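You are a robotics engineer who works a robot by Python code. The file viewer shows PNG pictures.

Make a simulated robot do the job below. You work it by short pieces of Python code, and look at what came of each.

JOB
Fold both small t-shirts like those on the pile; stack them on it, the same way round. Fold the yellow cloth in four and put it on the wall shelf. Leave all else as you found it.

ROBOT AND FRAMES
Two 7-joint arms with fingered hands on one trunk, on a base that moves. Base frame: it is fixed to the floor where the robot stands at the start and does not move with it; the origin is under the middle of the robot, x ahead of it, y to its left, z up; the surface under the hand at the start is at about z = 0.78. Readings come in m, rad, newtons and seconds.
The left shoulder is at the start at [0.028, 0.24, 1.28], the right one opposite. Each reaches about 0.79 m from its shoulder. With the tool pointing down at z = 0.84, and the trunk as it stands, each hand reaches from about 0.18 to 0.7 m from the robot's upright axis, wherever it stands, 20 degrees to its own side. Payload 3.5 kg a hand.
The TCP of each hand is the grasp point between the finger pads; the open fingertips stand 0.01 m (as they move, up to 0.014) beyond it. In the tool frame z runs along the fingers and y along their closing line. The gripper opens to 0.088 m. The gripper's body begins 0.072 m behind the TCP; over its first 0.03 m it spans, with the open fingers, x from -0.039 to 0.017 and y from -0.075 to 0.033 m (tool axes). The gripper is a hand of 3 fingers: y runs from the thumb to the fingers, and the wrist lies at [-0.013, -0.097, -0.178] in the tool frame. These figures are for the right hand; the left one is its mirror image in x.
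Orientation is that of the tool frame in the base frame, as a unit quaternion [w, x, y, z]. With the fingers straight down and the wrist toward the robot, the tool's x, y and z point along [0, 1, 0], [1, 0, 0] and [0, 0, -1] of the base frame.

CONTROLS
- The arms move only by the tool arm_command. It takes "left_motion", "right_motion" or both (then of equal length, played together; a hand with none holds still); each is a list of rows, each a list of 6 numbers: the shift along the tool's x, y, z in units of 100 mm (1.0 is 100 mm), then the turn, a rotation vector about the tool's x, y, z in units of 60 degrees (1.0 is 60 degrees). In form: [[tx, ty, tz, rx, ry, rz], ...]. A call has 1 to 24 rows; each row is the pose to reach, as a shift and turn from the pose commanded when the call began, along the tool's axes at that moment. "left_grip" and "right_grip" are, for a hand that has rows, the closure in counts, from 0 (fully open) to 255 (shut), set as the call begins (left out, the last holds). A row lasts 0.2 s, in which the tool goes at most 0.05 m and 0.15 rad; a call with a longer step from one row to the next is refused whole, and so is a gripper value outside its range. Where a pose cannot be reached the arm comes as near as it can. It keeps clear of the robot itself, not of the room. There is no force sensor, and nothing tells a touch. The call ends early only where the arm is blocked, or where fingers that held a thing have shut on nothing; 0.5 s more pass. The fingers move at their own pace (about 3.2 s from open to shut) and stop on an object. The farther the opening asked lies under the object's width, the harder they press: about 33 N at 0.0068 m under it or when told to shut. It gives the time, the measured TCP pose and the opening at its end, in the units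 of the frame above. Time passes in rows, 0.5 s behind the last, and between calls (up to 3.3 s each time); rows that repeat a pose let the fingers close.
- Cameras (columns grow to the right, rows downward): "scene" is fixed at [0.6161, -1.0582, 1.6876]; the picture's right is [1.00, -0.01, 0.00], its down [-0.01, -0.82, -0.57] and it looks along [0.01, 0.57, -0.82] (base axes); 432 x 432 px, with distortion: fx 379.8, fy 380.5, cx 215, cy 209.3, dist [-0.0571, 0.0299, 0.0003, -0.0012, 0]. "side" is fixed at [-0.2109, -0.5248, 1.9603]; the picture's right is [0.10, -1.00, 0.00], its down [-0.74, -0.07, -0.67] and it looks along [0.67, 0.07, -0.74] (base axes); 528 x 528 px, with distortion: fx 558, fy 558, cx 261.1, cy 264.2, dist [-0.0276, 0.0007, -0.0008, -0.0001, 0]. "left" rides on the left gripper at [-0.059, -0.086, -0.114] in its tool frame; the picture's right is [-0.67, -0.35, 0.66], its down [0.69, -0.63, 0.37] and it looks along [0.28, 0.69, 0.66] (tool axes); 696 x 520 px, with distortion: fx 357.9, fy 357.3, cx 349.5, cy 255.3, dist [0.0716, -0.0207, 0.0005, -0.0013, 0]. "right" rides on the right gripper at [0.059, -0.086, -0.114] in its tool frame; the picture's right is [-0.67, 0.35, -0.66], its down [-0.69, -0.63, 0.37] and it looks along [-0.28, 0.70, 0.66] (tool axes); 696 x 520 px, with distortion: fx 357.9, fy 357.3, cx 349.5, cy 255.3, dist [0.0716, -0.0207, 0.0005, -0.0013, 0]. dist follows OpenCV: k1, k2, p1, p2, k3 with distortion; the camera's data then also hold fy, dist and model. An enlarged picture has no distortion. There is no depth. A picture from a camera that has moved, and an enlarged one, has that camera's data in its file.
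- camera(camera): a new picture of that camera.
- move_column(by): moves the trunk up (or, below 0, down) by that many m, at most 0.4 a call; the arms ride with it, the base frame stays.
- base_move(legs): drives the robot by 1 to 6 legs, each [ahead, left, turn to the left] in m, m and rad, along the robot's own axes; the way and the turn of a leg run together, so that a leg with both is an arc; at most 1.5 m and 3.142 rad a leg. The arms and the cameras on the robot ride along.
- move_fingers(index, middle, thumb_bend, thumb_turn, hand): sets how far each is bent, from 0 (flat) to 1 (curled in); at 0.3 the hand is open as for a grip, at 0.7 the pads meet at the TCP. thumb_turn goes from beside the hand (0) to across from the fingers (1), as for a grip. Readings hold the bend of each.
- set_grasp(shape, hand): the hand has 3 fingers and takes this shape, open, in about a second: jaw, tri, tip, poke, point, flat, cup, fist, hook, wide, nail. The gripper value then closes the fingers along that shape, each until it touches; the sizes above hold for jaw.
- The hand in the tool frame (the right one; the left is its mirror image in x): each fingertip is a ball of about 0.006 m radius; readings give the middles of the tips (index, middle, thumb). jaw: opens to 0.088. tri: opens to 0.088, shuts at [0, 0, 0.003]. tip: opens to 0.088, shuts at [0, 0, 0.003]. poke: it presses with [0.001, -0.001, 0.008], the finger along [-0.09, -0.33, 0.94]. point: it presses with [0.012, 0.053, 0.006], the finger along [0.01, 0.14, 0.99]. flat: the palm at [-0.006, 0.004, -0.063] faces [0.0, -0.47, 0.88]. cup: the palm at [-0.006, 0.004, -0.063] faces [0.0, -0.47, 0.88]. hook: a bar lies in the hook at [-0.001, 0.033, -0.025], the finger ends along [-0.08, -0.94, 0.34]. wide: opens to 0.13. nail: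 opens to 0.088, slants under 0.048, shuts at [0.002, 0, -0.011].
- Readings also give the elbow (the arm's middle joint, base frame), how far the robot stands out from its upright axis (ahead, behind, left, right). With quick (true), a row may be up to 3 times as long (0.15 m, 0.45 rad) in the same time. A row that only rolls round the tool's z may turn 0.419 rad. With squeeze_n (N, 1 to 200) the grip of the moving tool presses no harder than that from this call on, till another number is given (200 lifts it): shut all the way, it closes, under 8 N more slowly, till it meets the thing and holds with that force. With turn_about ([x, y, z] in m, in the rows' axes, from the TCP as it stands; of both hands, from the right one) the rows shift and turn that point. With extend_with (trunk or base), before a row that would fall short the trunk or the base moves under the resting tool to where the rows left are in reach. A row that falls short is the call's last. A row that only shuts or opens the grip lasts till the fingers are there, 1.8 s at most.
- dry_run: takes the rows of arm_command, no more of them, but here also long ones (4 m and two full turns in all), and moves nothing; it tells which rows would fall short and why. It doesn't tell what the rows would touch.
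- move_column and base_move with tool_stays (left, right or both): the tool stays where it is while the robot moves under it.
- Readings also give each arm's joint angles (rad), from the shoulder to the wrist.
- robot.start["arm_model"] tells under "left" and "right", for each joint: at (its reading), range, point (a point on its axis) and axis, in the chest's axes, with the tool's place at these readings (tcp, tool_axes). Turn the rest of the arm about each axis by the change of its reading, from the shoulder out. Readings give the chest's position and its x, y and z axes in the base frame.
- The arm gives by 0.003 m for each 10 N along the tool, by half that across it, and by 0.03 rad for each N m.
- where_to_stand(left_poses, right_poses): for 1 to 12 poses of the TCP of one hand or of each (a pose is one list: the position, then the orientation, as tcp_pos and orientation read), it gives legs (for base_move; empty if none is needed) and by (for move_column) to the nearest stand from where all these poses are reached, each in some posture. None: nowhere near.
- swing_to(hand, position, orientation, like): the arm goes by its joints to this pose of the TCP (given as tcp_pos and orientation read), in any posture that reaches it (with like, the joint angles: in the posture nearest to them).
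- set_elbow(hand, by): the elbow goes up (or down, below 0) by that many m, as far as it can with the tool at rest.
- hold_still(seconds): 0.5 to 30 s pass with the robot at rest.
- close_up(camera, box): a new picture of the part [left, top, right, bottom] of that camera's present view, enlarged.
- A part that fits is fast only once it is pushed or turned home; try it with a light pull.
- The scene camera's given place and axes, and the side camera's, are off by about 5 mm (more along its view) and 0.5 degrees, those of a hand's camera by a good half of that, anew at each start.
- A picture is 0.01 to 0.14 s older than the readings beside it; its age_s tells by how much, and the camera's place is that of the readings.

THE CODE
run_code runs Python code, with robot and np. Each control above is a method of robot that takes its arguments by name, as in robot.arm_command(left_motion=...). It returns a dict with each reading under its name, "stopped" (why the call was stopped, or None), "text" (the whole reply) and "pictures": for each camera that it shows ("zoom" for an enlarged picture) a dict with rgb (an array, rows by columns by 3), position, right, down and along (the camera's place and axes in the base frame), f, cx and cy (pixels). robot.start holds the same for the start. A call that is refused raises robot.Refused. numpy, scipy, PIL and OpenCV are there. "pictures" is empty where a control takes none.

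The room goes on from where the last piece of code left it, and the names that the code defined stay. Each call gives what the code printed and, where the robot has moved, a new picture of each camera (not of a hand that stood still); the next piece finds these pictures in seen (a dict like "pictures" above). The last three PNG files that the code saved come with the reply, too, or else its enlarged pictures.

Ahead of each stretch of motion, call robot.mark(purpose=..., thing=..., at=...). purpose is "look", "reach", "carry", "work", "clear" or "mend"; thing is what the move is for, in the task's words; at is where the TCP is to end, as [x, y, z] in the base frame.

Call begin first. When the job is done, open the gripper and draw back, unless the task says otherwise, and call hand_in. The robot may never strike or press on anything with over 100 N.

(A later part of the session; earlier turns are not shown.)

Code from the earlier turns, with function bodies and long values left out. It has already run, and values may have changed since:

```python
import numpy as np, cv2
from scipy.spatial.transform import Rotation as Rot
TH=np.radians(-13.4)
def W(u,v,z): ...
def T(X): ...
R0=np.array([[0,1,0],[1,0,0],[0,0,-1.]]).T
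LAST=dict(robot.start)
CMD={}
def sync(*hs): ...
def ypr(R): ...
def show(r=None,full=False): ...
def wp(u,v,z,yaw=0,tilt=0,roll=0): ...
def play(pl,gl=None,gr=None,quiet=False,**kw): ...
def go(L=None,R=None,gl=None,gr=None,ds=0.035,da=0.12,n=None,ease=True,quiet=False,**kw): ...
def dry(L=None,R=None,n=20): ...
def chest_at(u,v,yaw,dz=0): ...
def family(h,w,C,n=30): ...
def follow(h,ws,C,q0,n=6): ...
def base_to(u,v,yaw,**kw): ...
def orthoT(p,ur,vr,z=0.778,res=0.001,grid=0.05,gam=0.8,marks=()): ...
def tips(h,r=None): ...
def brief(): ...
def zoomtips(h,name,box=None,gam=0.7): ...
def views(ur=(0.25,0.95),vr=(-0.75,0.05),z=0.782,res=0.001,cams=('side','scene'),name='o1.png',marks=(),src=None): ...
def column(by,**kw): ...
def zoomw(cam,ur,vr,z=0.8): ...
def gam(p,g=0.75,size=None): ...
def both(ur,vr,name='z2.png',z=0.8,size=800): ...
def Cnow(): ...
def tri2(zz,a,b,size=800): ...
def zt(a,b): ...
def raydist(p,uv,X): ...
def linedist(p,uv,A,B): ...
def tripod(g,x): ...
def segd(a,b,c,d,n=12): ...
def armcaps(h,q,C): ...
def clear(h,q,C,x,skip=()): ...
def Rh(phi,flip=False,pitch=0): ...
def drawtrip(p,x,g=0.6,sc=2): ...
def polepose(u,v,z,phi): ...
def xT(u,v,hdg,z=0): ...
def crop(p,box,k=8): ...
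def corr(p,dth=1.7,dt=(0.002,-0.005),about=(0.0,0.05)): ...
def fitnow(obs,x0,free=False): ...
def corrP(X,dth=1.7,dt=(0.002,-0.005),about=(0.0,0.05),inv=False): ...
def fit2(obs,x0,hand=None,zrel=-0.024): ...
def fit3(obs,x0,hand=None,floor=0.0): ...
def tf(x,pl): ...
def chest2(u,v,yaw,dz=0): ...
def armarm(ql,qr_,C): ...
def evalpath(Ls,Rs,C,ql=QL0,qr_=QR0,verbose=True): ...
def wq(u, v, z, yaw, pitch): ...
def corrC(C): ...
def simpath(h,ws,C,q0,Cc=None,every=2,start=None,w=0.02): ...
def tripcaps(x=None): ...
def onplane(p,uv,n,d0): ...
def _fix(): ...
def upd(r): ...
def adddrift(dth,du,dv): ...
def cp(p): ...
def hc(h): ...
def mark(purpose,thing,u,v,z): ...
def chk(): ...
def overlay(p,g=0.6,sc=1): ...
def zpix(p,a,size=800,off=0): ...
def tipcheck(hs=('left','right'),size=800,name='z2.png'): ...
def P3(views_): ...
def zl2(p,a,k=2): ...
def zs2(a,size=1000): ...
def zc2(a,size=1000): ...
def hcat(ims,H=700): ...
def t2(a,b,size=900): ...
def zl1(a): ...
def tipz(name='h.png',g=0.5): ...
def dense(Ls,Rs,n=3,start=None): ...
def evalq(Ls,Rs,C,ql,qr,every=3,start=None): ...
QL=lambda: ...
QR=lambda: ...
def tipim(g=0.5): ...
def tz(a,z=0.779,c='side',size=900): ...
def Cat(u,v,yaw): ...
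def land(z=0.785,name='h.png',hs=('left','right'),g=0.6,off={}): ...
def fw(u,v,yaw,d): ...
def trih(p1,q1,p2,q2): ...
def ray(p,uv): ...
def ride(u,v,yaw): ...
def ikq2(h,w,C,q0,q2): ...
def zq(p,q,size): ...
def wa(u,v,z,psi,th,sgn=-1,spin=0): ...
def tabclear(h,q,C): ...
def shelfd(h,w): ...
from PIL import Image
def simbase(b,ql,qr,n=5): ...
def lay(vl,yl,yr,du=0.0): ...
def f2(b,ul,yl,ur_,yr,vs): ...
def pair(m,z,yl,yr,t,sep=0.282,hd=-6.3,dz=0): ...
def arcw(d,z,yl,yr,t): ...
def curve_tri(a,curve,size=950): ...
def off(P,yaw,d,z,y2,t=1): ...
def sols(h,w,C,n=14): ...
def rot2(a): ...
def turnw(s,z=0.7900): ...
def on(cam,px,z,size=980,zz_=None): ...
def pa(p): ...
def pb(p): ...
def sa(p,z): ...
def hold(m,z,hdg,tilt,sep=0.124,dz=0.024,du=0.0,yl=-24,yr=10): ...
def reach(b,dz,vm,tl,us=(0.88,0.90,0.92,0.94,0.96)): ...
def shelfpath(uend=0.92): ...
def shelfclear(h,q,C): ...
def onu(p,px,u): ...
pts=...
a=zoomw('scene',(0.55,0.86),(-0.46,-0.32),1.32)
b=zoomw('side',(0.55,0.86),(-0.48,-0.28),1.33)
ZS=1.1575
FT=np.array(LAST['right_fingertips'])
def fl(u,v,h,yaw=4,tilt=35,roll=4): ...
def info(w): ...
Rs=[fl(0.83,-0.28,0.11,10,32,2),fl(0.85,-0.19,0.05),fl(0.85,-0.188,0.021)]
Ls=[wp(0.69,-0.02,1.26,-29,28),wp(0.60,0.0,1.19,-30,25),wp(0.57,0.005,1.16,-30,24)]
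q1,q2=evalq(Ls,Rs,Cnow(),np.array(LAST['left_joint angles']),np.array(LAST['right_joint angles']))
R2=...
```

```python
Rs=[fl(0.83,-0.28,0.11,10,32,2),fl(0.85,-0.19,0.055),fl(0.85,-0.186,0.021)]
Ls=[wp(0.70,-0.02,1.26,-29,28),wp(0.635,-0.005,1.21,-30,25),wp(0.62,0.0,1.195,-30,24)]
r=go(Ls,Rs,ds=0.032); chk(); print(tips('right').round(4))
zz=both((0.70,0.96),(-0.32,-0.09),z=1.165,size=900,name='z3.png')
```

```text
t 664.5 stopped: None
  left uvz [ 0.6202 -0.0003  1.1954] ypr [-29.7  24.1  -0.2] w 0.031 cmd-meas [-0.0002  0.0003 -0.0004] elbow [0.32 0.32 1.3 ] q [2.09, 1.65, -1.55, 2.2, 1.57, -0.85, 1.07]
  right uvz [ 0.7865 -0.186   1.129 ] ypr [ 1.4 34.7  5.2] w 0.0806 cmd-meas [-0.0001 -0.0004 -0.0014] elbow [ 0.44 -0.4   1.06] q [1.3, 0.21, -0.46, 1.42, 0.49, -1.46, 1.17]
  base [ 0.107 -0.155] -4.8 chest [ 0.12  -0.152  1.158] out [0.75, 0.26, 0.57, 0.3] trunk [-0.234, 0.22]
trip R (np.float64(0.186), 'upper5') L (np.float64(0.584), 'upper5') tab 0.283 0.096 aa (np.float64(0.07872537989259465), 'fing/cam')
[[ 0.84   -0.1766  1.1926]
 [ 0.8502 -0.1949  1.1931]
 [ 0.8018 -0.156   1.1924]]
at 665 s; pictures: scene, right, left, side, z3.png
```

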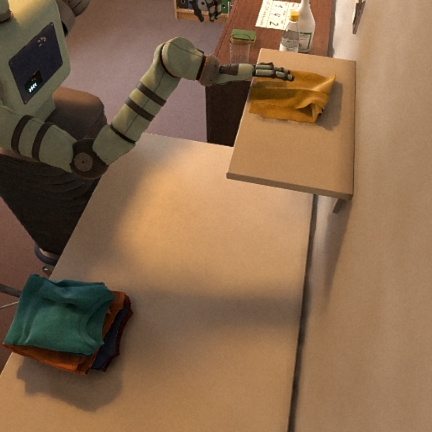

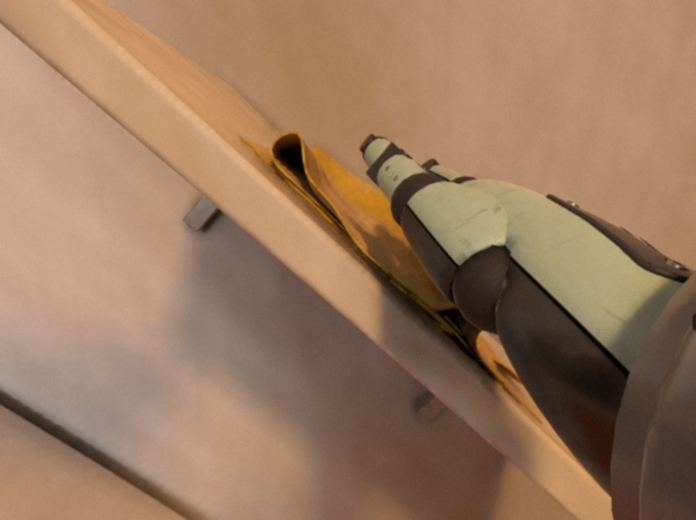

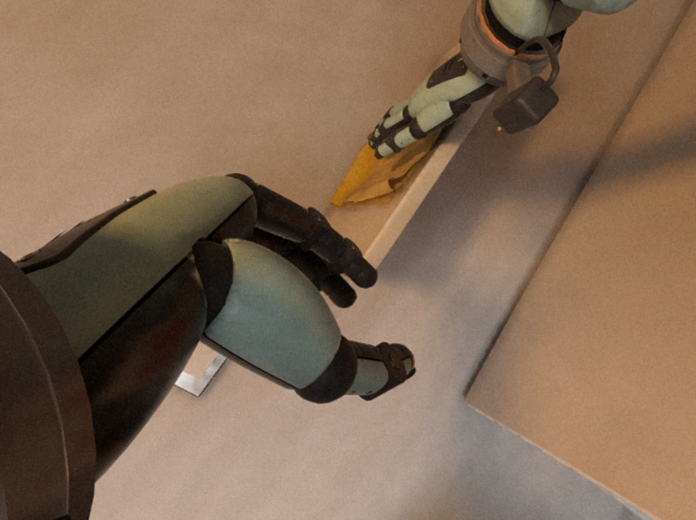

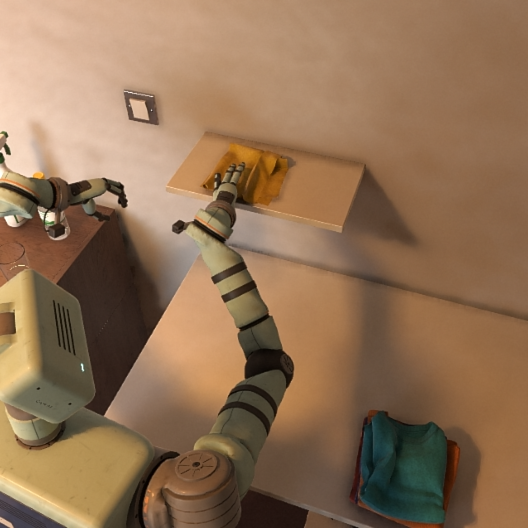

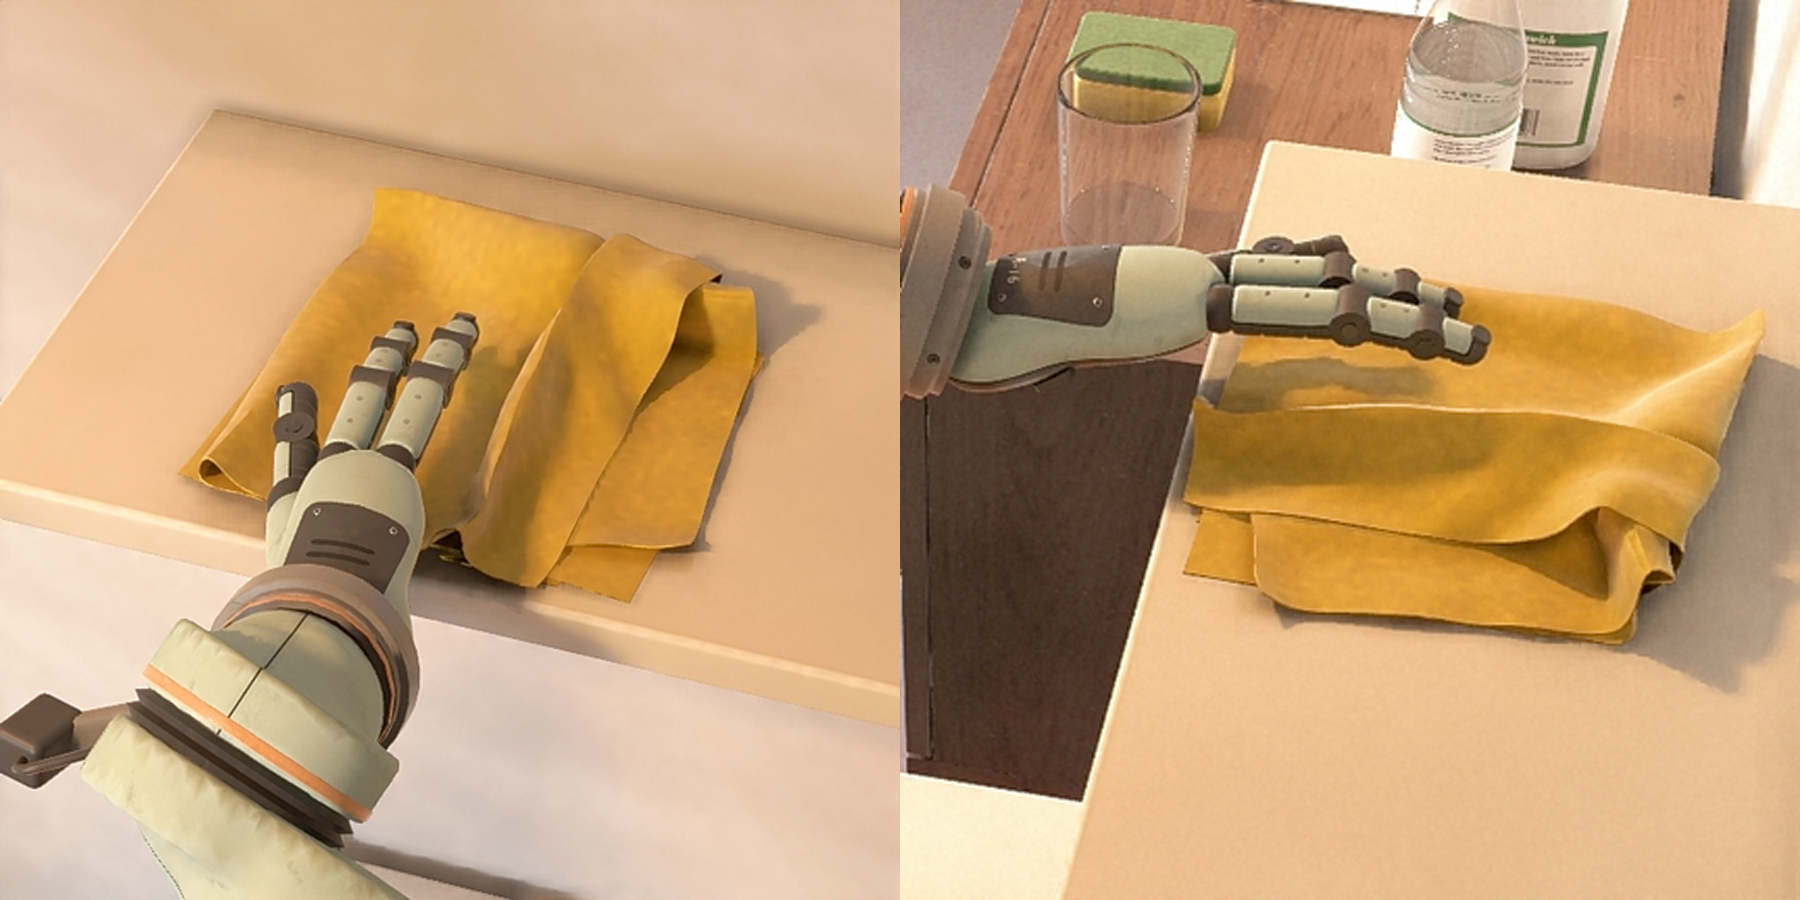

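```python
print(FT, ZS)
print({k:v for k,v in LAST.items() if k not in ('text','pictures')})
for c in ['scene','side','right','left']:
    r=robot.camera(camera=c)
    from PIL import Image
    Image.fromarray(r['pictures'][c]['rgb']).save(f'/tmp/c_{c}.png') if c!='scene' else None
```

```text
[[ 0.0102  0.078  -0.0179]
 [-0.0103  0.0851 -0.0109]
 [ 0.0383  0.0433 -0.0376]] 1.1575
{'stopped': None, 't': 664.5, 'left_tcp_pos': [0.6032750726696232, -0.14406182424940342, 1.1954], 'left_orientation': [np.float64(0.1922358092397609), np.float64(0.897366778967908), np.float64(0.3887293624858094), np.float64(0.08165623302646494)], 'left_width': 0.031, 'left_shape': 'jaw', 'left_bend': [0.56, 0.56, 0.55, 1.0], 'left_fingertips': [[-0.0048, 0.0206, 0.0035], [0.0081, 0.0209, 0.0026], [0.0002, -0.0222, 0.0015]], 'left_joint angles': [2.087, 1.648, -1.55, 2.197, 1.567, -0.852, 1.072], 'left_elbow': [0.3834150522464055, 0.24135979089367898, 1.298], 'right_tcp_pos': [0.7220180451470197, -0.36322285291835327, 1.129], 'right_orientation': [np.float64(0.20409563823694057), np.float64(0.732753465526269), np.float64(0.6104608342387334), np.float64(0.22080511559392937)], 'right_width': 0.0806, 'right_shape': 'flat', 'right_bend': [0.01, 0.0, 0.32, 0.0], 'right_fingertips': [[0.0101, 0.0803, -0.021], [-0.0089, 0.0886, -0.0175], [0.0334, 0.0492, -0.0402]], 'right_joint angles': [1.299, 0.213, -0.464, 1.422, 0.489, -1.464, 1.171], 'right_elbow': [0.33714684252495813, -0.48855887085513, 1.063], 'trunk travel left (down, up)': [-0.234, 0.22], 'robot x, y, heading': [np.float64(0.06854228440418653), np.float64(-0.1754989862375938), np.float64(-0.3175467074800567)], 'stands out': [0.75, 0.26, 0.57, 0.3], 'chest position': [0.08195071496314453, -0.17586503260842803, 1.1579], 'chest axes': [[0.9409819233607175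, -0.31162506302986137, -0.1318], [0.3142797816028698, 0.9493295259685399, -0.0012], [0.1255227196291022, -0.04031546672077365, 0.9913]], 'arm_model': {'left': {'at': [0.49742, -0.15045, -0.68888, 1.84289, 0.53407, -2.28481, 1.56783], 'range': [[-1.15192, 2.96706], [-0.40143, 2.56563], [-2.56563, 2.56563], [0.03491, 2.51327], [-2.86234, 2.86234], [-2.86234, 2.86234], [-3.00197, 3.00197]], 'point': [[0.0389, 0.1755, 0.0008], [0.0484, 0.2421, 0.003], [0.0873, 0.2255, -0.0768], [0.1938, 0.1658, -0.2511], [0.2475, 0.0955, -0.214], [0.3272, -0.0309, -0.0897], [0.3617, -0.031, -0.1326]], 'axis': [[0.0002, -0.9559, -0.2937], [0.8784, -0.1402, 0.4569], [-0.4304, 0.1838, 0.8837], [-0.7189, -0.6619, -0.2124], [-0.4102, 0.6506, -0.6391], [-0.9884, -0.0038, -0.1521], [-0.6261, 0.001, 0.7798]], 'slides': [False, False, False, False, False, False, False], 'tcp': [0.4296, -0.0439, -0.2645], 'tool_axes': [[-0.001, 1.0, -0.0021], [0.9995, 0.001, 0.0307], [0.0307, -0.002, -0.9995]]}, 'right': {'at': [-0.81838, 1.61146, 0.25831, 2.3527, 0.821, -0.76096, 1.25524], 'range': [[-1.15192, 2.96706], [-0.40143, 2.56563], [-2.56563, 2.56563], [0.03491, 2.51327], [-2.86234, 2.86234], [-2.86234, 2.86234], [-3.00197, 3.00197]], 'point': [[0.0389, -0.1706, 0.0015], [0.0243, -0.2361, 0.0076], [0.0074, -0.3242, 0.0185], [-0.0078, -0.5361, 0.0295], [0.0722, -0.5122, -0.0178], [0.2139, -0.4093, -0.1021], [0.2483, -0.4094, -0.1451]], 'axis': [[-0.0003, -0.9548, 0.2973], [-0.684, 0.2171, 0.6965], [-0.1874, -0.9749, 0.1199], [0.507, 0.0086, 0.8619], [0.729, 0.5293, -0.4341], [0.9553, -0.2678, 0.1255], [0.6253, -0.0027, -0.7804]], 'slides': [False, False, False, False, False, False, False], 'tcp': [0.316, -0.3972, -0.2771], 'tool_axes': [[-0.0004, 1.0, -0.0038], [0.9996, 0.0005, 0.0298], [0.0298, -0.0038, -0.9996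]]}}, "left joints allow a turn about the tool's z of": [1.745, -2.094], "right joints allow a turn about the tool's z of": [1.047, -1.92], 'right hand out of reach, approached as far as the arm can': 'row 4 (row 4: the arm is stretched; short by 0.005 m and 0.035 rad)', 'left hand out of reach, approached as far as the arm can': "row 8 (row 8: the arm would meet the robot's body; short by 0.007 m and 0.0 rad)"}
at 665 s; pictures: c_side.png, c_right.png, c_left.png
```

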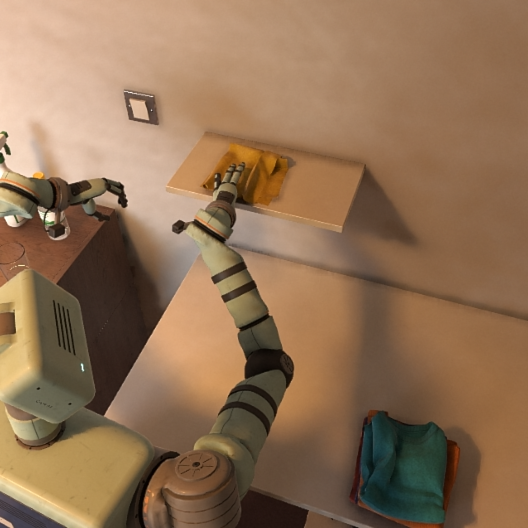

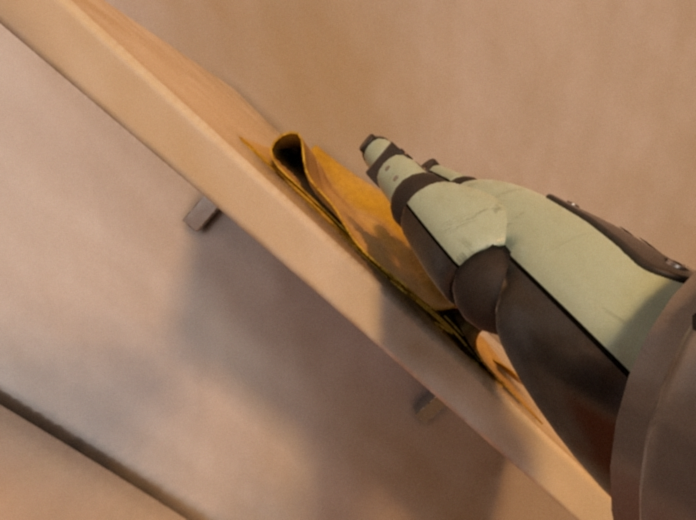

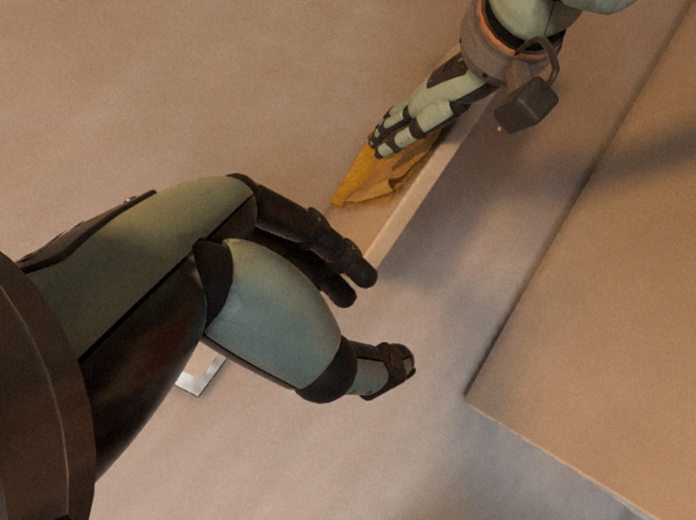

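```python
print(tips('right').round(4)); show()
r=robot.close_up(camera='side',box=[185,125,315,245]); Image.fromarray(r['pictures']['zoom']['rgb']).save('/tmp/za.png')
r=robot.close_up(camera='left',box=[300,0,600,260]); Image.fromarray(r['pictures']['zoom']['rgb']).save('/tmp/zb.png')
zz=both((0.72,1.0),(-0.34,-0.06),z=1.165,size=700)
```

```text
[[ 0.84   -0.1766  1.1926]
 [ 0.8502 -0.1949  1.1931]
 [ 0.8018 -0.156   1.1924]]
t 664.5 stopped: None
  left uvz [ 0.6202 -0.0003  1.1954] ypr [-29.7  24.1  -0.2] w 0.031 cmd-meas [-0.0002  0.0003 -0.0004] elbow [0.32 0.32 1.3 ] q [2.09, 1.65, -1.55, 2.2, 1.57, -0.85, 1.07]
  right uvz [ 0.7865 -0.186   1.129 ] ypr [ 1.4 34.7  5.2] w 0.0806 cmd-meas [-0.0001 -0.0004 -0.0014] elbow [ 0.44 -0.4   1.06] q [1.3, 0.21, -0.46, 1.42, 0.49, -1.46, 1.17]
  base [ 0.107 -0.155] -4.8 chest [ 0.12  -0.152  1.158] out [0.75, 0.26, 0.57, 0.3] trunk [-0.234, 0.22]
at 665 s; pictures: za.png, zb.png, z2.png
```

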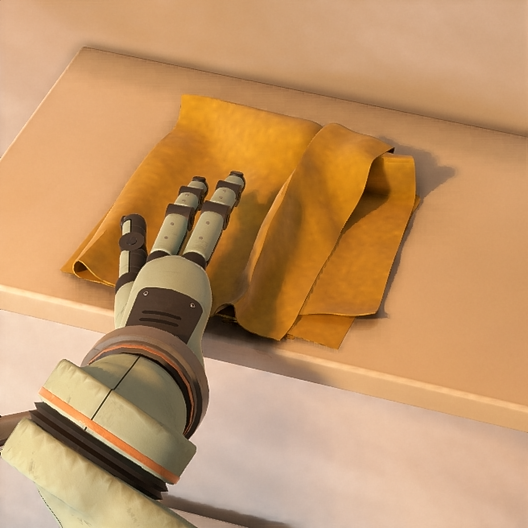

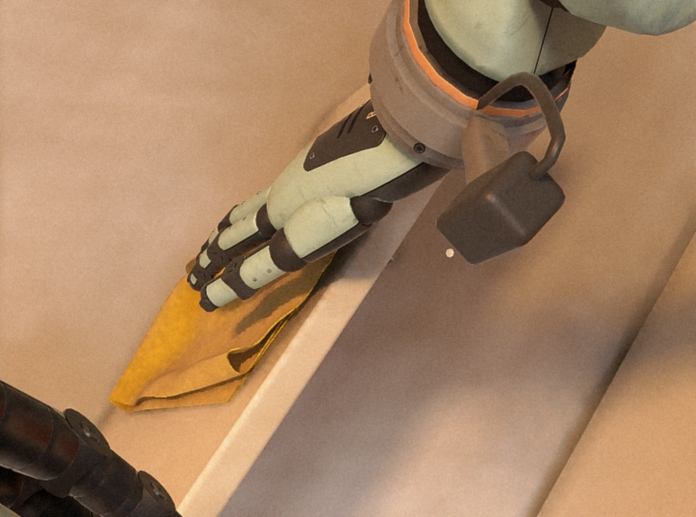

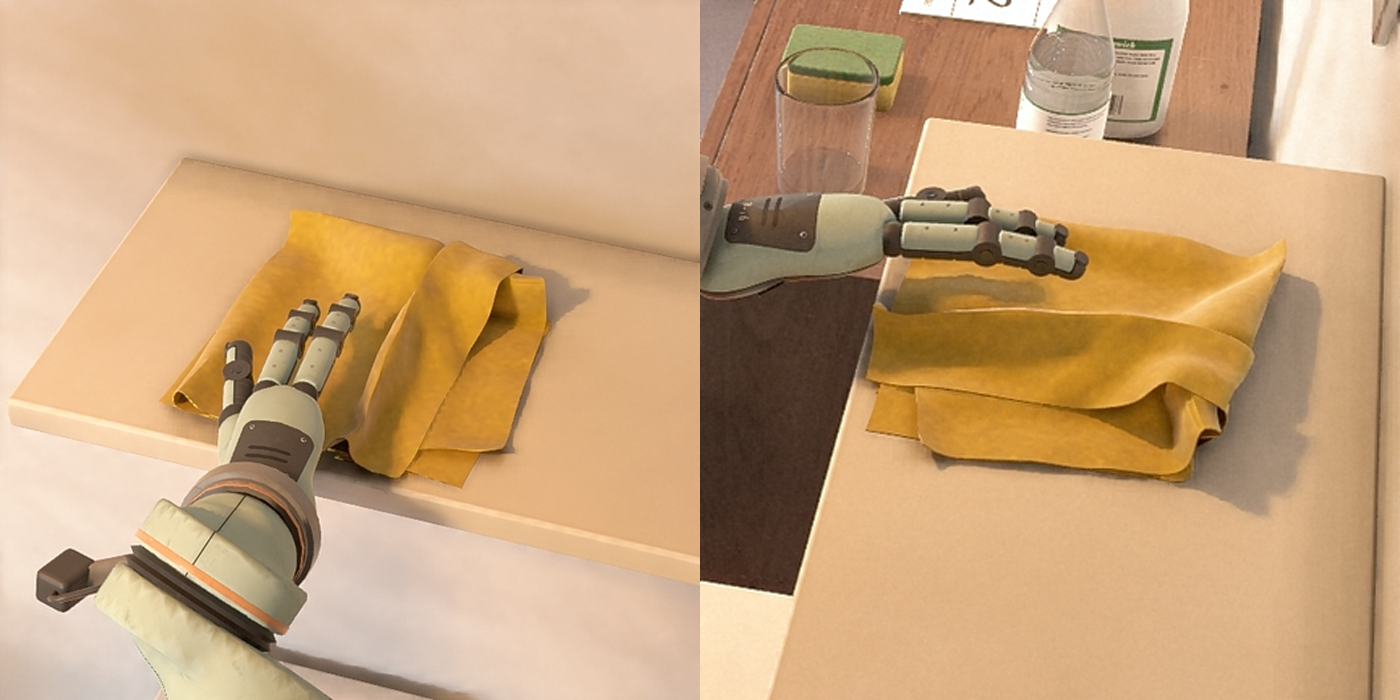

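```python
FT=np.array(LAST['right_fingertips'])
print(info(CMD['right']))
for a in [(0.85,-0.215,0.016),(0.85,-0.245,0.008),(0.86,-0.25,0.008,4,30),(0.928,-0.20,0.03,6,28),(0.928,-0.262,0.008,6,28)]:
    w=fl(*a); print(a,T(w[0]).round(3),info(w))
    # body corners
    P,R_=w
    pts=[[x,y,z] for x in (-0.039,0.017) for y in (-0.075,0.033) for z in (-0.072,-0.102)]
    print('   body',[ (T(P+R_@np.array(p))-[0,0,ZS]).round(3).tolist() for p in pts])
```

```text
('tips', [[0.84, -0.177, 0.028], [0.85, -0.195, 0.028], [0.802, -0.156, 0.027]], 'palm', array([ 0.754, -0.198,  0.023]), 'cam', array([ 0.647, -0.14 ,  0.018]), 'wrist', array([ 0.607, -0.218,  0.059]))
(0.85, -0.215, 0.016) [ 0.787 -0.215  1.115] ('tips', [[0.841, -0.205, 0.015], [0.851, -0.224, 0.016], [0.802, -0.185, 0.015]], 'palm', array([ 0.755, -0.227,  0.011]), 'cam', array([ 0.648, -0.169,  0.006]), 'wrist', array([ 0.608, -0.247,  0.047]))
   body [[0.688, -0.262, -0.029], [0.671, -0.265, -0.005], [0.776, -0.26, 0.033], [0.759, -0.263, 0.057], [0.684, -0.206, -0.025], [0.667, -0.209, -0.001], [0.772, -0.204, 0.037], [0.755, -0.207, 0.061]]
(0.85, -0.245, 0.008) [ 0.787 -0.245  1.107] ('tips', [[0.841, -0.235, 0.007], [0.851, -0.254, 0.008], [0.802, -0.215, 0.007]], 'palm', array([ 0.755, -0.257,  0.003]), 'cam', array([ 0.648, -0.199, -0.002]), 'wrist', array([ 0.608, -0.277,  0.039]))
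   body [[0.688, -0.292, -0.037], [0.671, -0.295, -0.013], [0.776, -0.29, 0.025], [0.759, -0.293, 0.049], [0.684, -0.236, -0.033], [0.667, -0.239, -0.009], [0.772, -0.234, 0.029], [0.755, -0.237, 0.053]]
(0.86, -0.25, 0.008, 4, 30) [ 0.792 -0.251  1.113] ('tips', [[0.85, -0.24, 0.008], [0.861, -0.259, 0.008], [0.812, -0.22, 0.011]], 'palm', array([ 0.765, -0.262,  0.011]), 'cam', array([ 0.657, -0.205,  0.015]), 'wrist', array([ 0.621, -0.283,  0.06 ]))
   body [[0.694, -0.298, -0.023], [0.679, -0.301, 0.003], [0.788, -0.295, 0.031], [0.773, -0.298, 0.057], [0.69, -0.242, -0.019], [0.675, -0.245, 0.007], [0.784, -0.24, 0.035], [0.769, -0.243, 0.061]]
(0.928, -0.2, 0.03, 6, 28) [ 0.858 -0.203  1.137] ('tips', [[0.918, -0.191, 0.031], [0.929, -0.209, 0.03], [0.879, -0.172, 0.034]], 'palm', array([ 0.833, -0.216,  0.037]), 'cam', array([ 0.723, -0.163,  0.044]), 'wrist', array([ 0.692, -0.242,  0.09 ]))
   body [[0.763, -0.254, 0.005], [0.749, -0.258, 0.032], [0.858, -0.248, 0.056], [0.844, -0.251, 0.082], [0.757, -0.199, 0.009], [0.743, -0.202, 0.036], [0.852, -0.192, 0.06], [0.838, -0.196, 0.086]]
(0.928, -0.262, 0.008, 6, 28) [ 0.858 -0.265  1.115] ('tips', [[0.918, -0.253, 0.009], [0.929, -0.271, 0.008], [0.879, -0.234, 0.012]], 'palm', array([ 0.833, -0.278,  0.015]), 'cam', array([ 0.723, -0.225,  0.022]), 'wrist', array([ 0.692, -0.304,  0.068]))
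   body [[0.763, -0.316, -0.017], [0.749, -0.32, 0.01], [0.858, -0.31, 0.034], [0.844, -0.313, 0.06], [0.757, -0.261, -0.013], [0.743, -0.264, 0.014], [0.852, -0.254, 0.038], [0.838, -0.258, 0.064]]
at 665 s; pictures: none, as the robot has not moved
```

```python
ws=[fl(0.875,-0.203,0.026,4,31),fl(0.875,-0.222,0.014,4,31),fl(0.875,-0.248,0.006,4,31)]
t_=dry(R=ws,n=10); print(t_[:200])
if t_.startswith('every'):
    mark('work','yellow cloth',*T(ws[-1][0]))
    go(R=ws,ds=0.009)
    print(tips('right').round(4))
    zz=both((0.72,1.0),(-0.34,-0.06),z=1.165,size=700)
```

```text
every row is in reach
right fingertips at the last pose, as now bent (base frame): [[0.782, -0.439, 1.171], [0.788, -0.46, 1.17], [0.749, -0.409, 1.172]]
t 667.0 stopped: None
  left uvz [0.6199 0.     1.1954] ypr [-29.7  24.2  -0.2] w 0.031 cmd-meas [ 0.0001 -0.     -0.0004] elbow [0.32 0.32 1.3 ] q [2.09, 1.65, -1.55, 2.2, 1.56, -0.85, 1.07]
  right uvz [ 0.8075 -0.2475  1.1111] ypr [ 1.6 30.8  4.9] w 0.0806 cmd-meas [ 0.0004 -0.0009 -0.0015] elbow [ 0.44 -0.43  1.07] q [1.27, 0.33, -0.43, 1.37, 0.62, -1.39, 1.05]
  base [ 0.107 -0.155] -4.8 chest [ 0.12  -0.152  1.159] out [0.78, 0.26, 0.57, 0.32] trunk [-0.234, 0.22]
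[[ 0.865  -0.2377  1.171 ]
 [ 0.8753 -0.256   1.1708]
 [ 0.8269 -0.2171  1.1732]]
at 667 s; pictures: scene, right, side, z2.png
```

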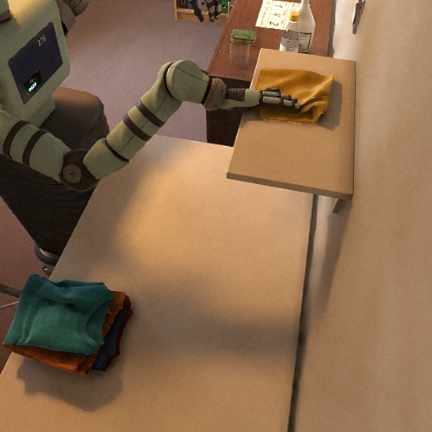

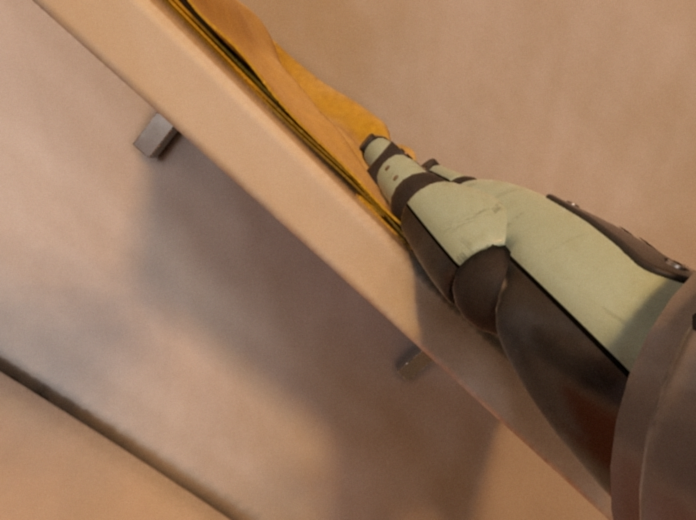

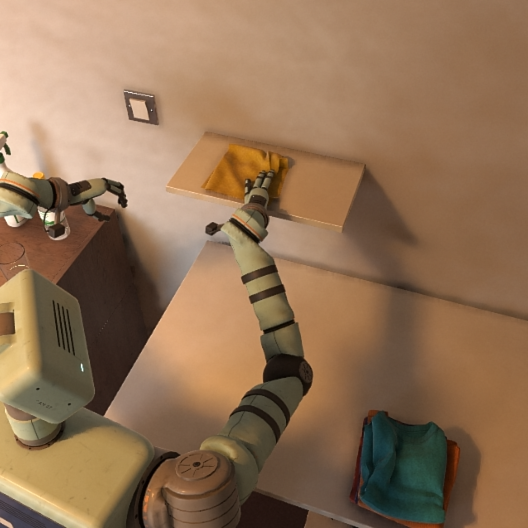

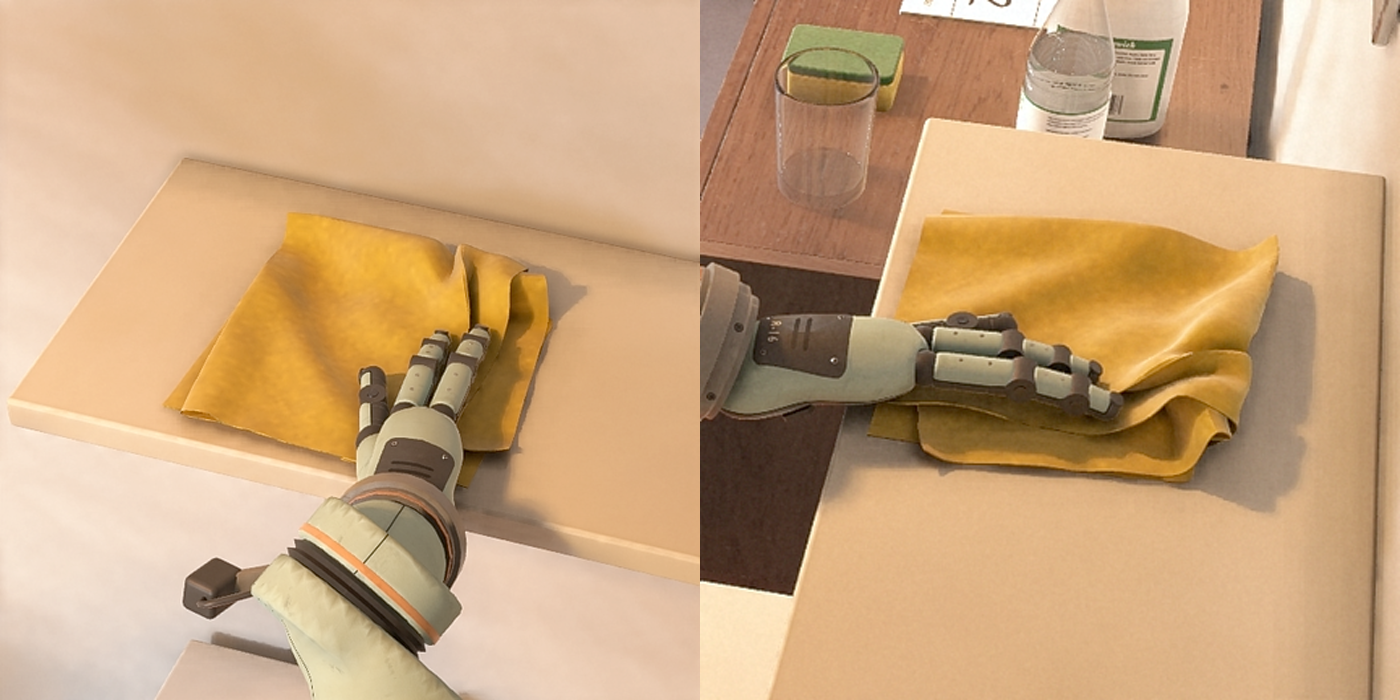

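```python
zz=both((0.86,0.97),(-0.30,-0.19),z=1.17,size=700)
ws=[fl(0.876,-0.246,0.026,4,30),fl(0.895,-0.222,0.044,5,28),fl(0.922,-0.218,0.034,6,26),fl(0.930,-0.238,0.02,6,25),fl(0.94,-0.262,0.008,6,25)]
for w in ws:
    P,R_=w
    pts=[[x,-0.075,z] for x in (-0.039,0.017) for z in (-0.072,-0.102)]
    print(T(P).round(3),info(w),[ (T(P+R_@np.array(p))-[0,0,ZS]).round(3).tolist() for p in pts])
print(dry(R=ws,n=14)[:400])
```

```text
[ 0.808 -0.247  1.131] ('tips', [[0.866, -0.236, 0.026], [0.877, -0.255, 0.026], [0.828, -0.216, 0.029]], 'palm', array([ 0.781, -0.258,  0.029]), 'cam', array([ 0.673, -0.201,  0.033]), 'wrist', array([ 0.637, -0.279,  0.078])) [[0.71, -0.294, -0.005], [0.695, -0.297, 0.021], [0.706, -0.238, -0.001], [0.691, -0.241, 0.025]]
[ 0.825 -0.224  1.151] ('tips', [[0.885, -0.213, 0.045], [0.896, -0.231, 0.044], [0.847, -0.193, 0.048]], 'palm', array([ 0.8  , -0.236,  0.051]), 'cam', array([ 0.691, -0.181,  0.058]), 'wrist', array([ 0.658, -0.26 ,  0.104])) [[0.729, -0.274, 0.019], [0.715, -0.277, 0.046], [0.724, -0.218, 0.023], [0.71, -0.221, 0.05]]
[ 0.85  -0.222  1.144] ('tips', [[0.912, -0.209, 0.035], [0.923, -0.227, 0.034], [0.873, -0.19, 0.04]], 'palm', array([ 0.827, -0.234,  0.044]), 'cam', array([ 0.718, -0.181,  0.055]), 'wrist', array([ 0.688, -0.26 ,  0.102])) [[0.756, -0.273, 0.015], [0.743, -0.276, 0.042], [0.75, -0.217, 0.019], [0.737, -0.221, 0.046]]
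[ 0.857 -0.242  1.131] ('tips', [[0.92, -0.229, 0.021], [0.931, -0.247, 0.02], [0.881, -0.21, 0.027]], 'palm', array([ 0.835, -0.254,  0.032]), 'cam', array([ 0.726, -0.201,  0.044]), 'wrist', array([ 0.697, -0.28 ,  0.093])) [[0.764, -0.293, 0.004], [0.751, -0.296, 0.031], [0.758, -0.238, 0.008], [0.745, -0.241, 0.035]]
[ 0.867 -0.266  1.119] ('tips', [[0.93, -0.253, 0.009], [0.941, -0.271, 0.008], [0.891, -0.234, 0.015]], 'palm', array([ 0.845, -0.278,  0.02 ]), 'cam', array([ 0.736, -0.225,  0.032]), 'wrist', array([ 0.707, -0.304,  0.081])) [[0.774, -0.317, -0.008], [0.761, -0.32, 0.019], [0.768, -0.262, -0.004], [0.755, -0.265, 0.023]]
every row is in reach
right fingertips at the last pose, as now bent (base frame): [[0.841, -0.469, 1.174], [0.847, -0.489, 1.172], [0.807, -0.44, 1.179]]
at 667 s; pictures: scene, side, z2.png
```

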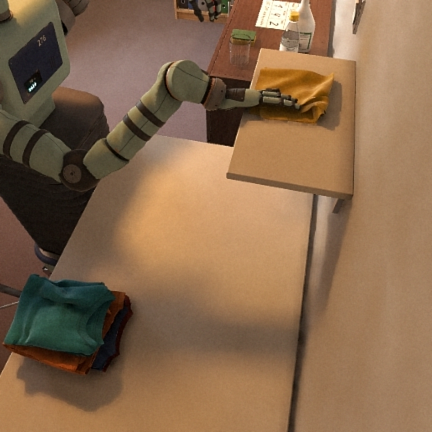

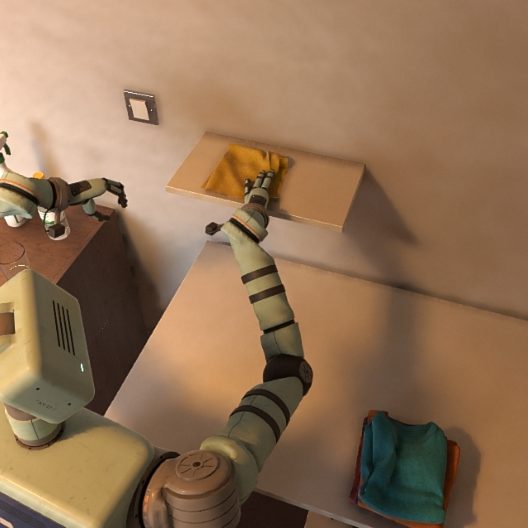

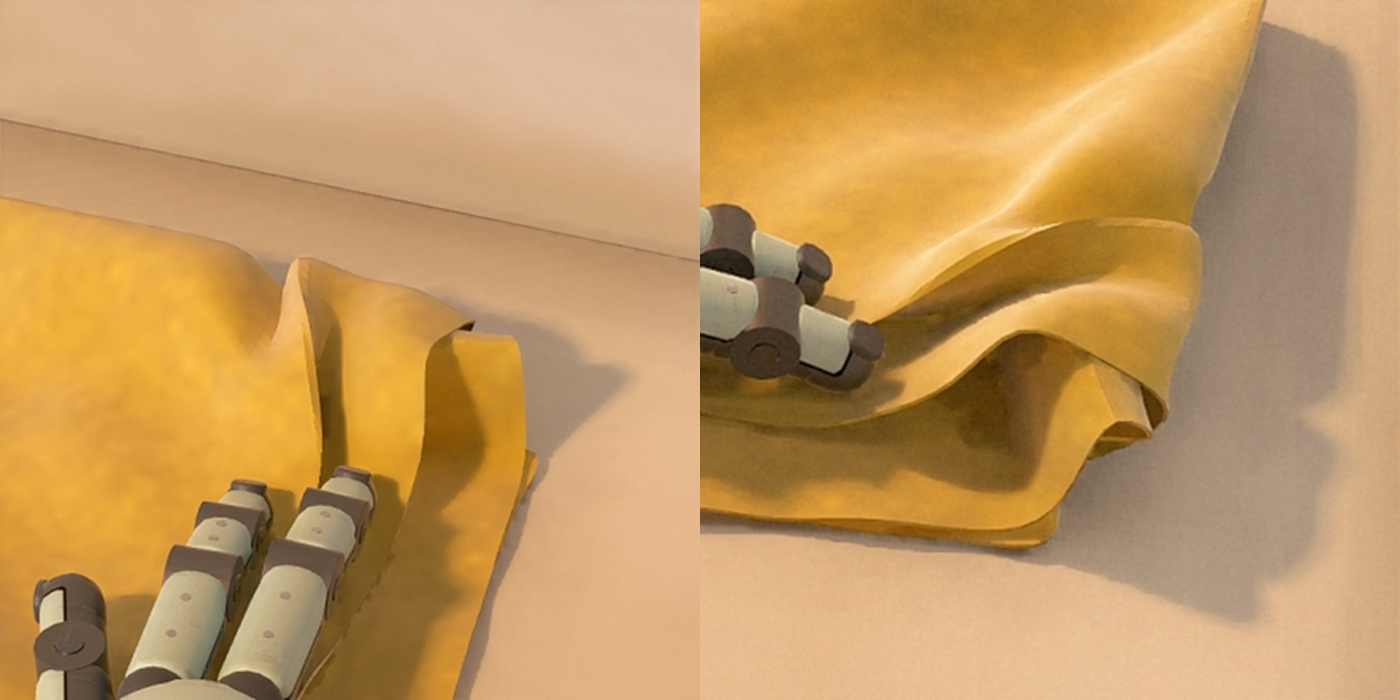

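```python
ws=[fl(0.875,-0.246,0.022,4,29),fl(0.885,-0.218,0.032,5,27),fl(0.905,-0.218,0.026,6,25),fl(0.932,-0.240,0.018,6,25),fl(0.953,-0.260,0.008,6,24)]
t_=dry(R=ws,n=14); print(t_[:300])
if t_.startswith('every'):
    mark('work','yellow cloth',*T(ws[-1][0]))
    go(R=ws,ds=0.011)
    print(tips('right').round(4))
    zz=both((0.72,1.0),(-0.34,-0.06),z=1.165,size=700)
```

```text
every row is in reach
right fingertips at the last pose, as now bent (base frame): [[0.854, -0.47, 1.174], [0.861, -0.49, 1.172], [0.82, -0.442, 1.179]]
t 670.6 stopped: None
  left uvz [ 0.6202 -0.0003  1.1954] ypr [-29.7  24.2  -0.2] w 0.031 cmd-meas [-0.0002  0.0003 -0.0004] elbow [0.32 0.32 1.3 ] q [2.09, 1.65, -1.55, 2.2, 1.57, -0.85, 1.07]
  right uvz [ 0.8795 -0.2629  1.1205] ypr [ 4.3 24.1  4.4] w 0.0806 cmd-meas [-0.0003 -0.0012 -0.0003] elbow [ 0.46 -0.39  1.15] q [1.57, 0.27, -0.4, 0.7, 0.77, -1.09, 0.68]
  base [ 0.107 -0.155] -4.8 chest [ 0.121 -0.152  1.158] out [0.86, 0.26, 0.57, 0.3] trunk [-0.234, 0.22]
[[ 0.9431 -0.2496  1.1731]
 [ 0.954  -0.2675  1.172 ]
 [ 0.9046 -0.2307  1.1795]]
at 671 s; pictures: scene, right, side, z2.png
```

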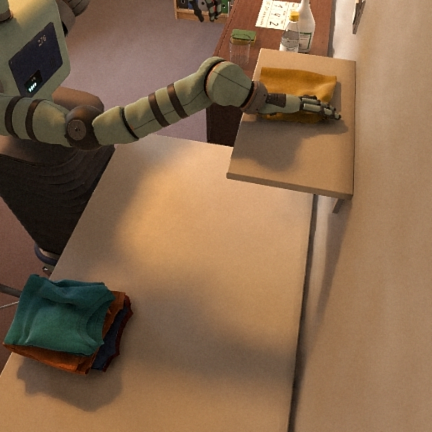

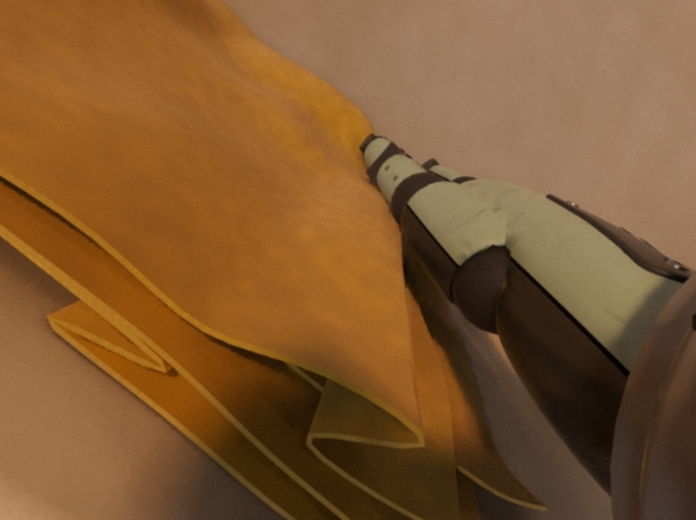

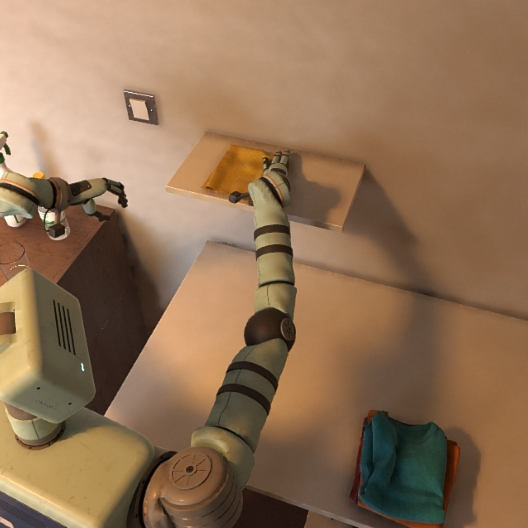

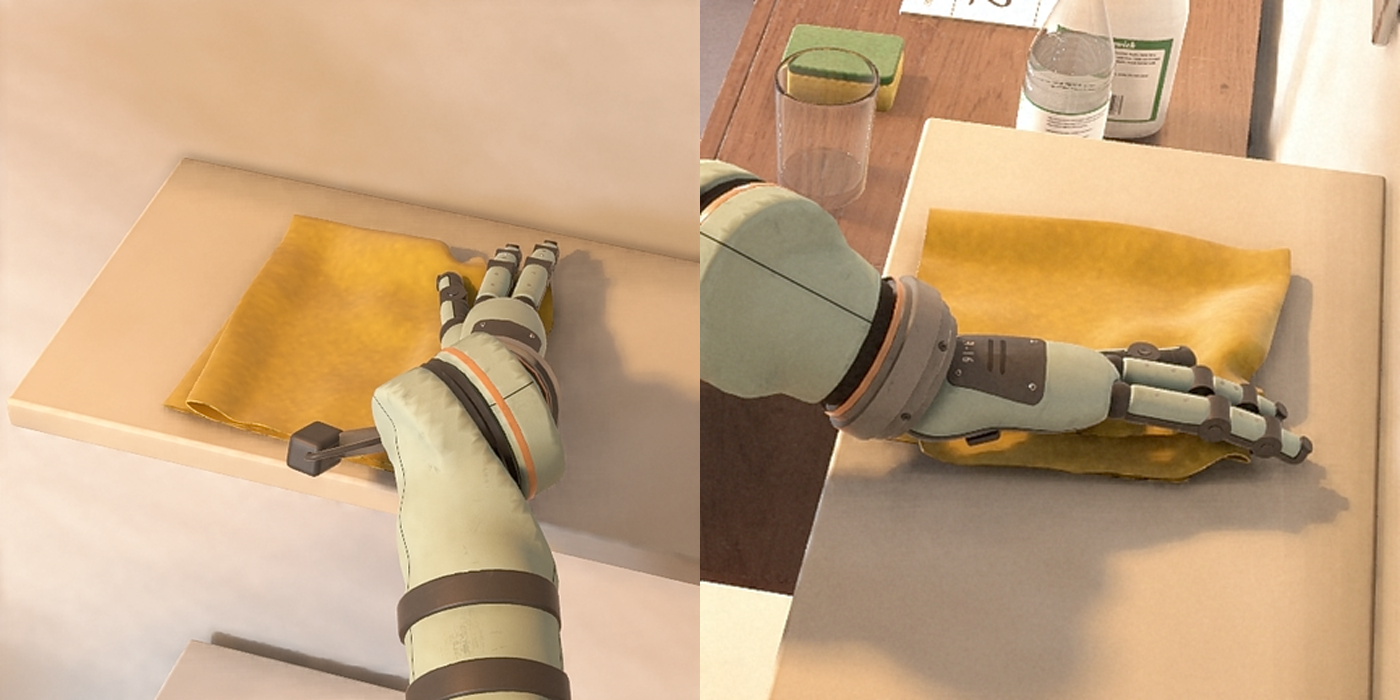

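```python
ws=[fl(0.951,-0.260,0.035,6,24),fl(0.925,-0.262,0.065,6,24),wp(0.72,-0.29,1.19,2,24,2),wp(0.62,-0.32,1.18,0,24,0)]
t_=dry(R=ws,n=14); print(t_[:300])
if t_.startswith('every'):
    mark('clear','yellow cloth',*T(ws[-1][0]))
    go(R=ws,ds=0.03)
    chk()
    zz=both((0.72,1.0),(-0.34,-0.06),z=1.165,size=700)
```

```text
every row is in reach
right fingertips at the last pose, as now bent (base frame): [[0.589, -0.464, 1.232], [0.593, -0.485, 1.232], [0.559, -0.432, 1.236]]
t 673.5 stopped: None
  left uvz [ 0.6202 -0.0006  1.1952] ypr [-29.7  24.1  -0.2] w 0.031 cmd-meas [-0.0002  0.0006 -0.0002] elbow [0.32 0.32 1.3 ] q [2.13, 1.65, -1.61, 2.2, 1.56, -0.83, 1.07]
  right uvz [ 0.6195 -0.3203  1.1801] ypr [ 0.3 24.1  0.3] w 0.0806 cmd-meas [ 0.0005  0.0003 -0.0001] elbow [ 0.42 -0.51  1.08] q [1.22, 0.56, -0.26, 2.13, 1.47, -2.53, 1.73]
  base [ 0.107 -0.155] -4.8 chest [ 0.12  -0.152  1.158] out [0.61, 0.26, 0.56, 0.39] trunk [-0.234, 0.22]
trip R (np.float64(0.185), 'upper5') L (np.float64(0.583), 'upper5') tab 0.283 0.143 aa (np.float64(0.22397683359343717), 'cam/cam')
at 674 s; pictures: scene, right, side, z2.png
```

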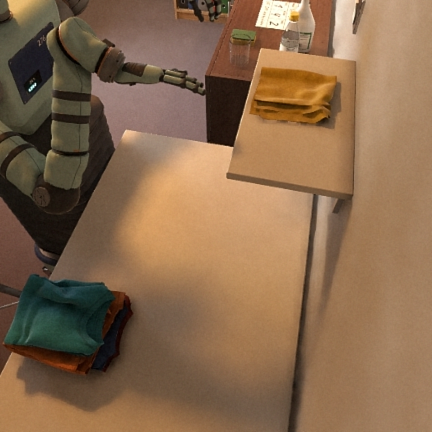

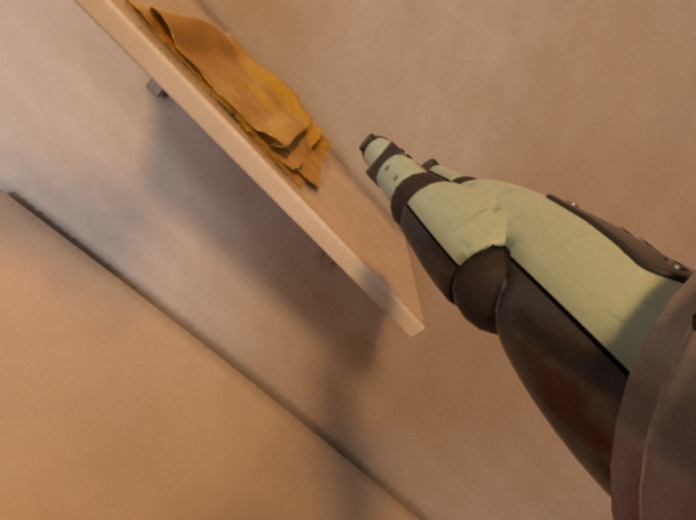

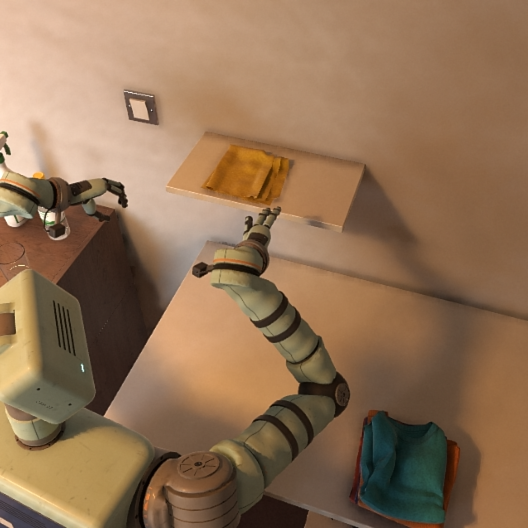

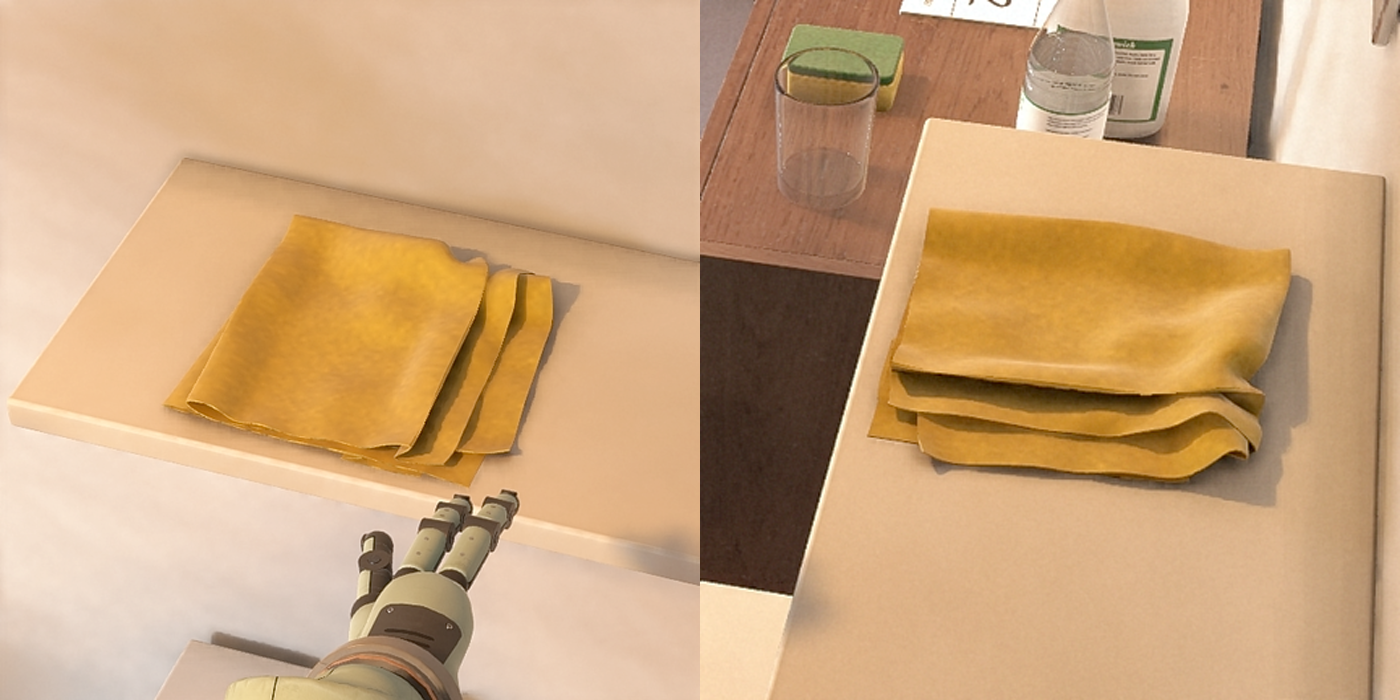

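```python
r=robot.close_up(camera='right',box=[110,0,350,200]); pr=r['pictures']['zoom']; Image.fromarray(gam(pr,size=1000) if False else pr['rgb']).save('/tmp/za.png')
r=robot.close_up(camera='right',box=[225,95,345,200]); pr2=r['pictures']['zoom']; Image.fromarray(pr2['rgb']).save('/tmp/zb.png')
zz=both((0.76,0.86),(-0.30,-0.20),z=1.165,size=700)
```

```text
at 674 s; pictures: za.png, zb.png, z2.png
```

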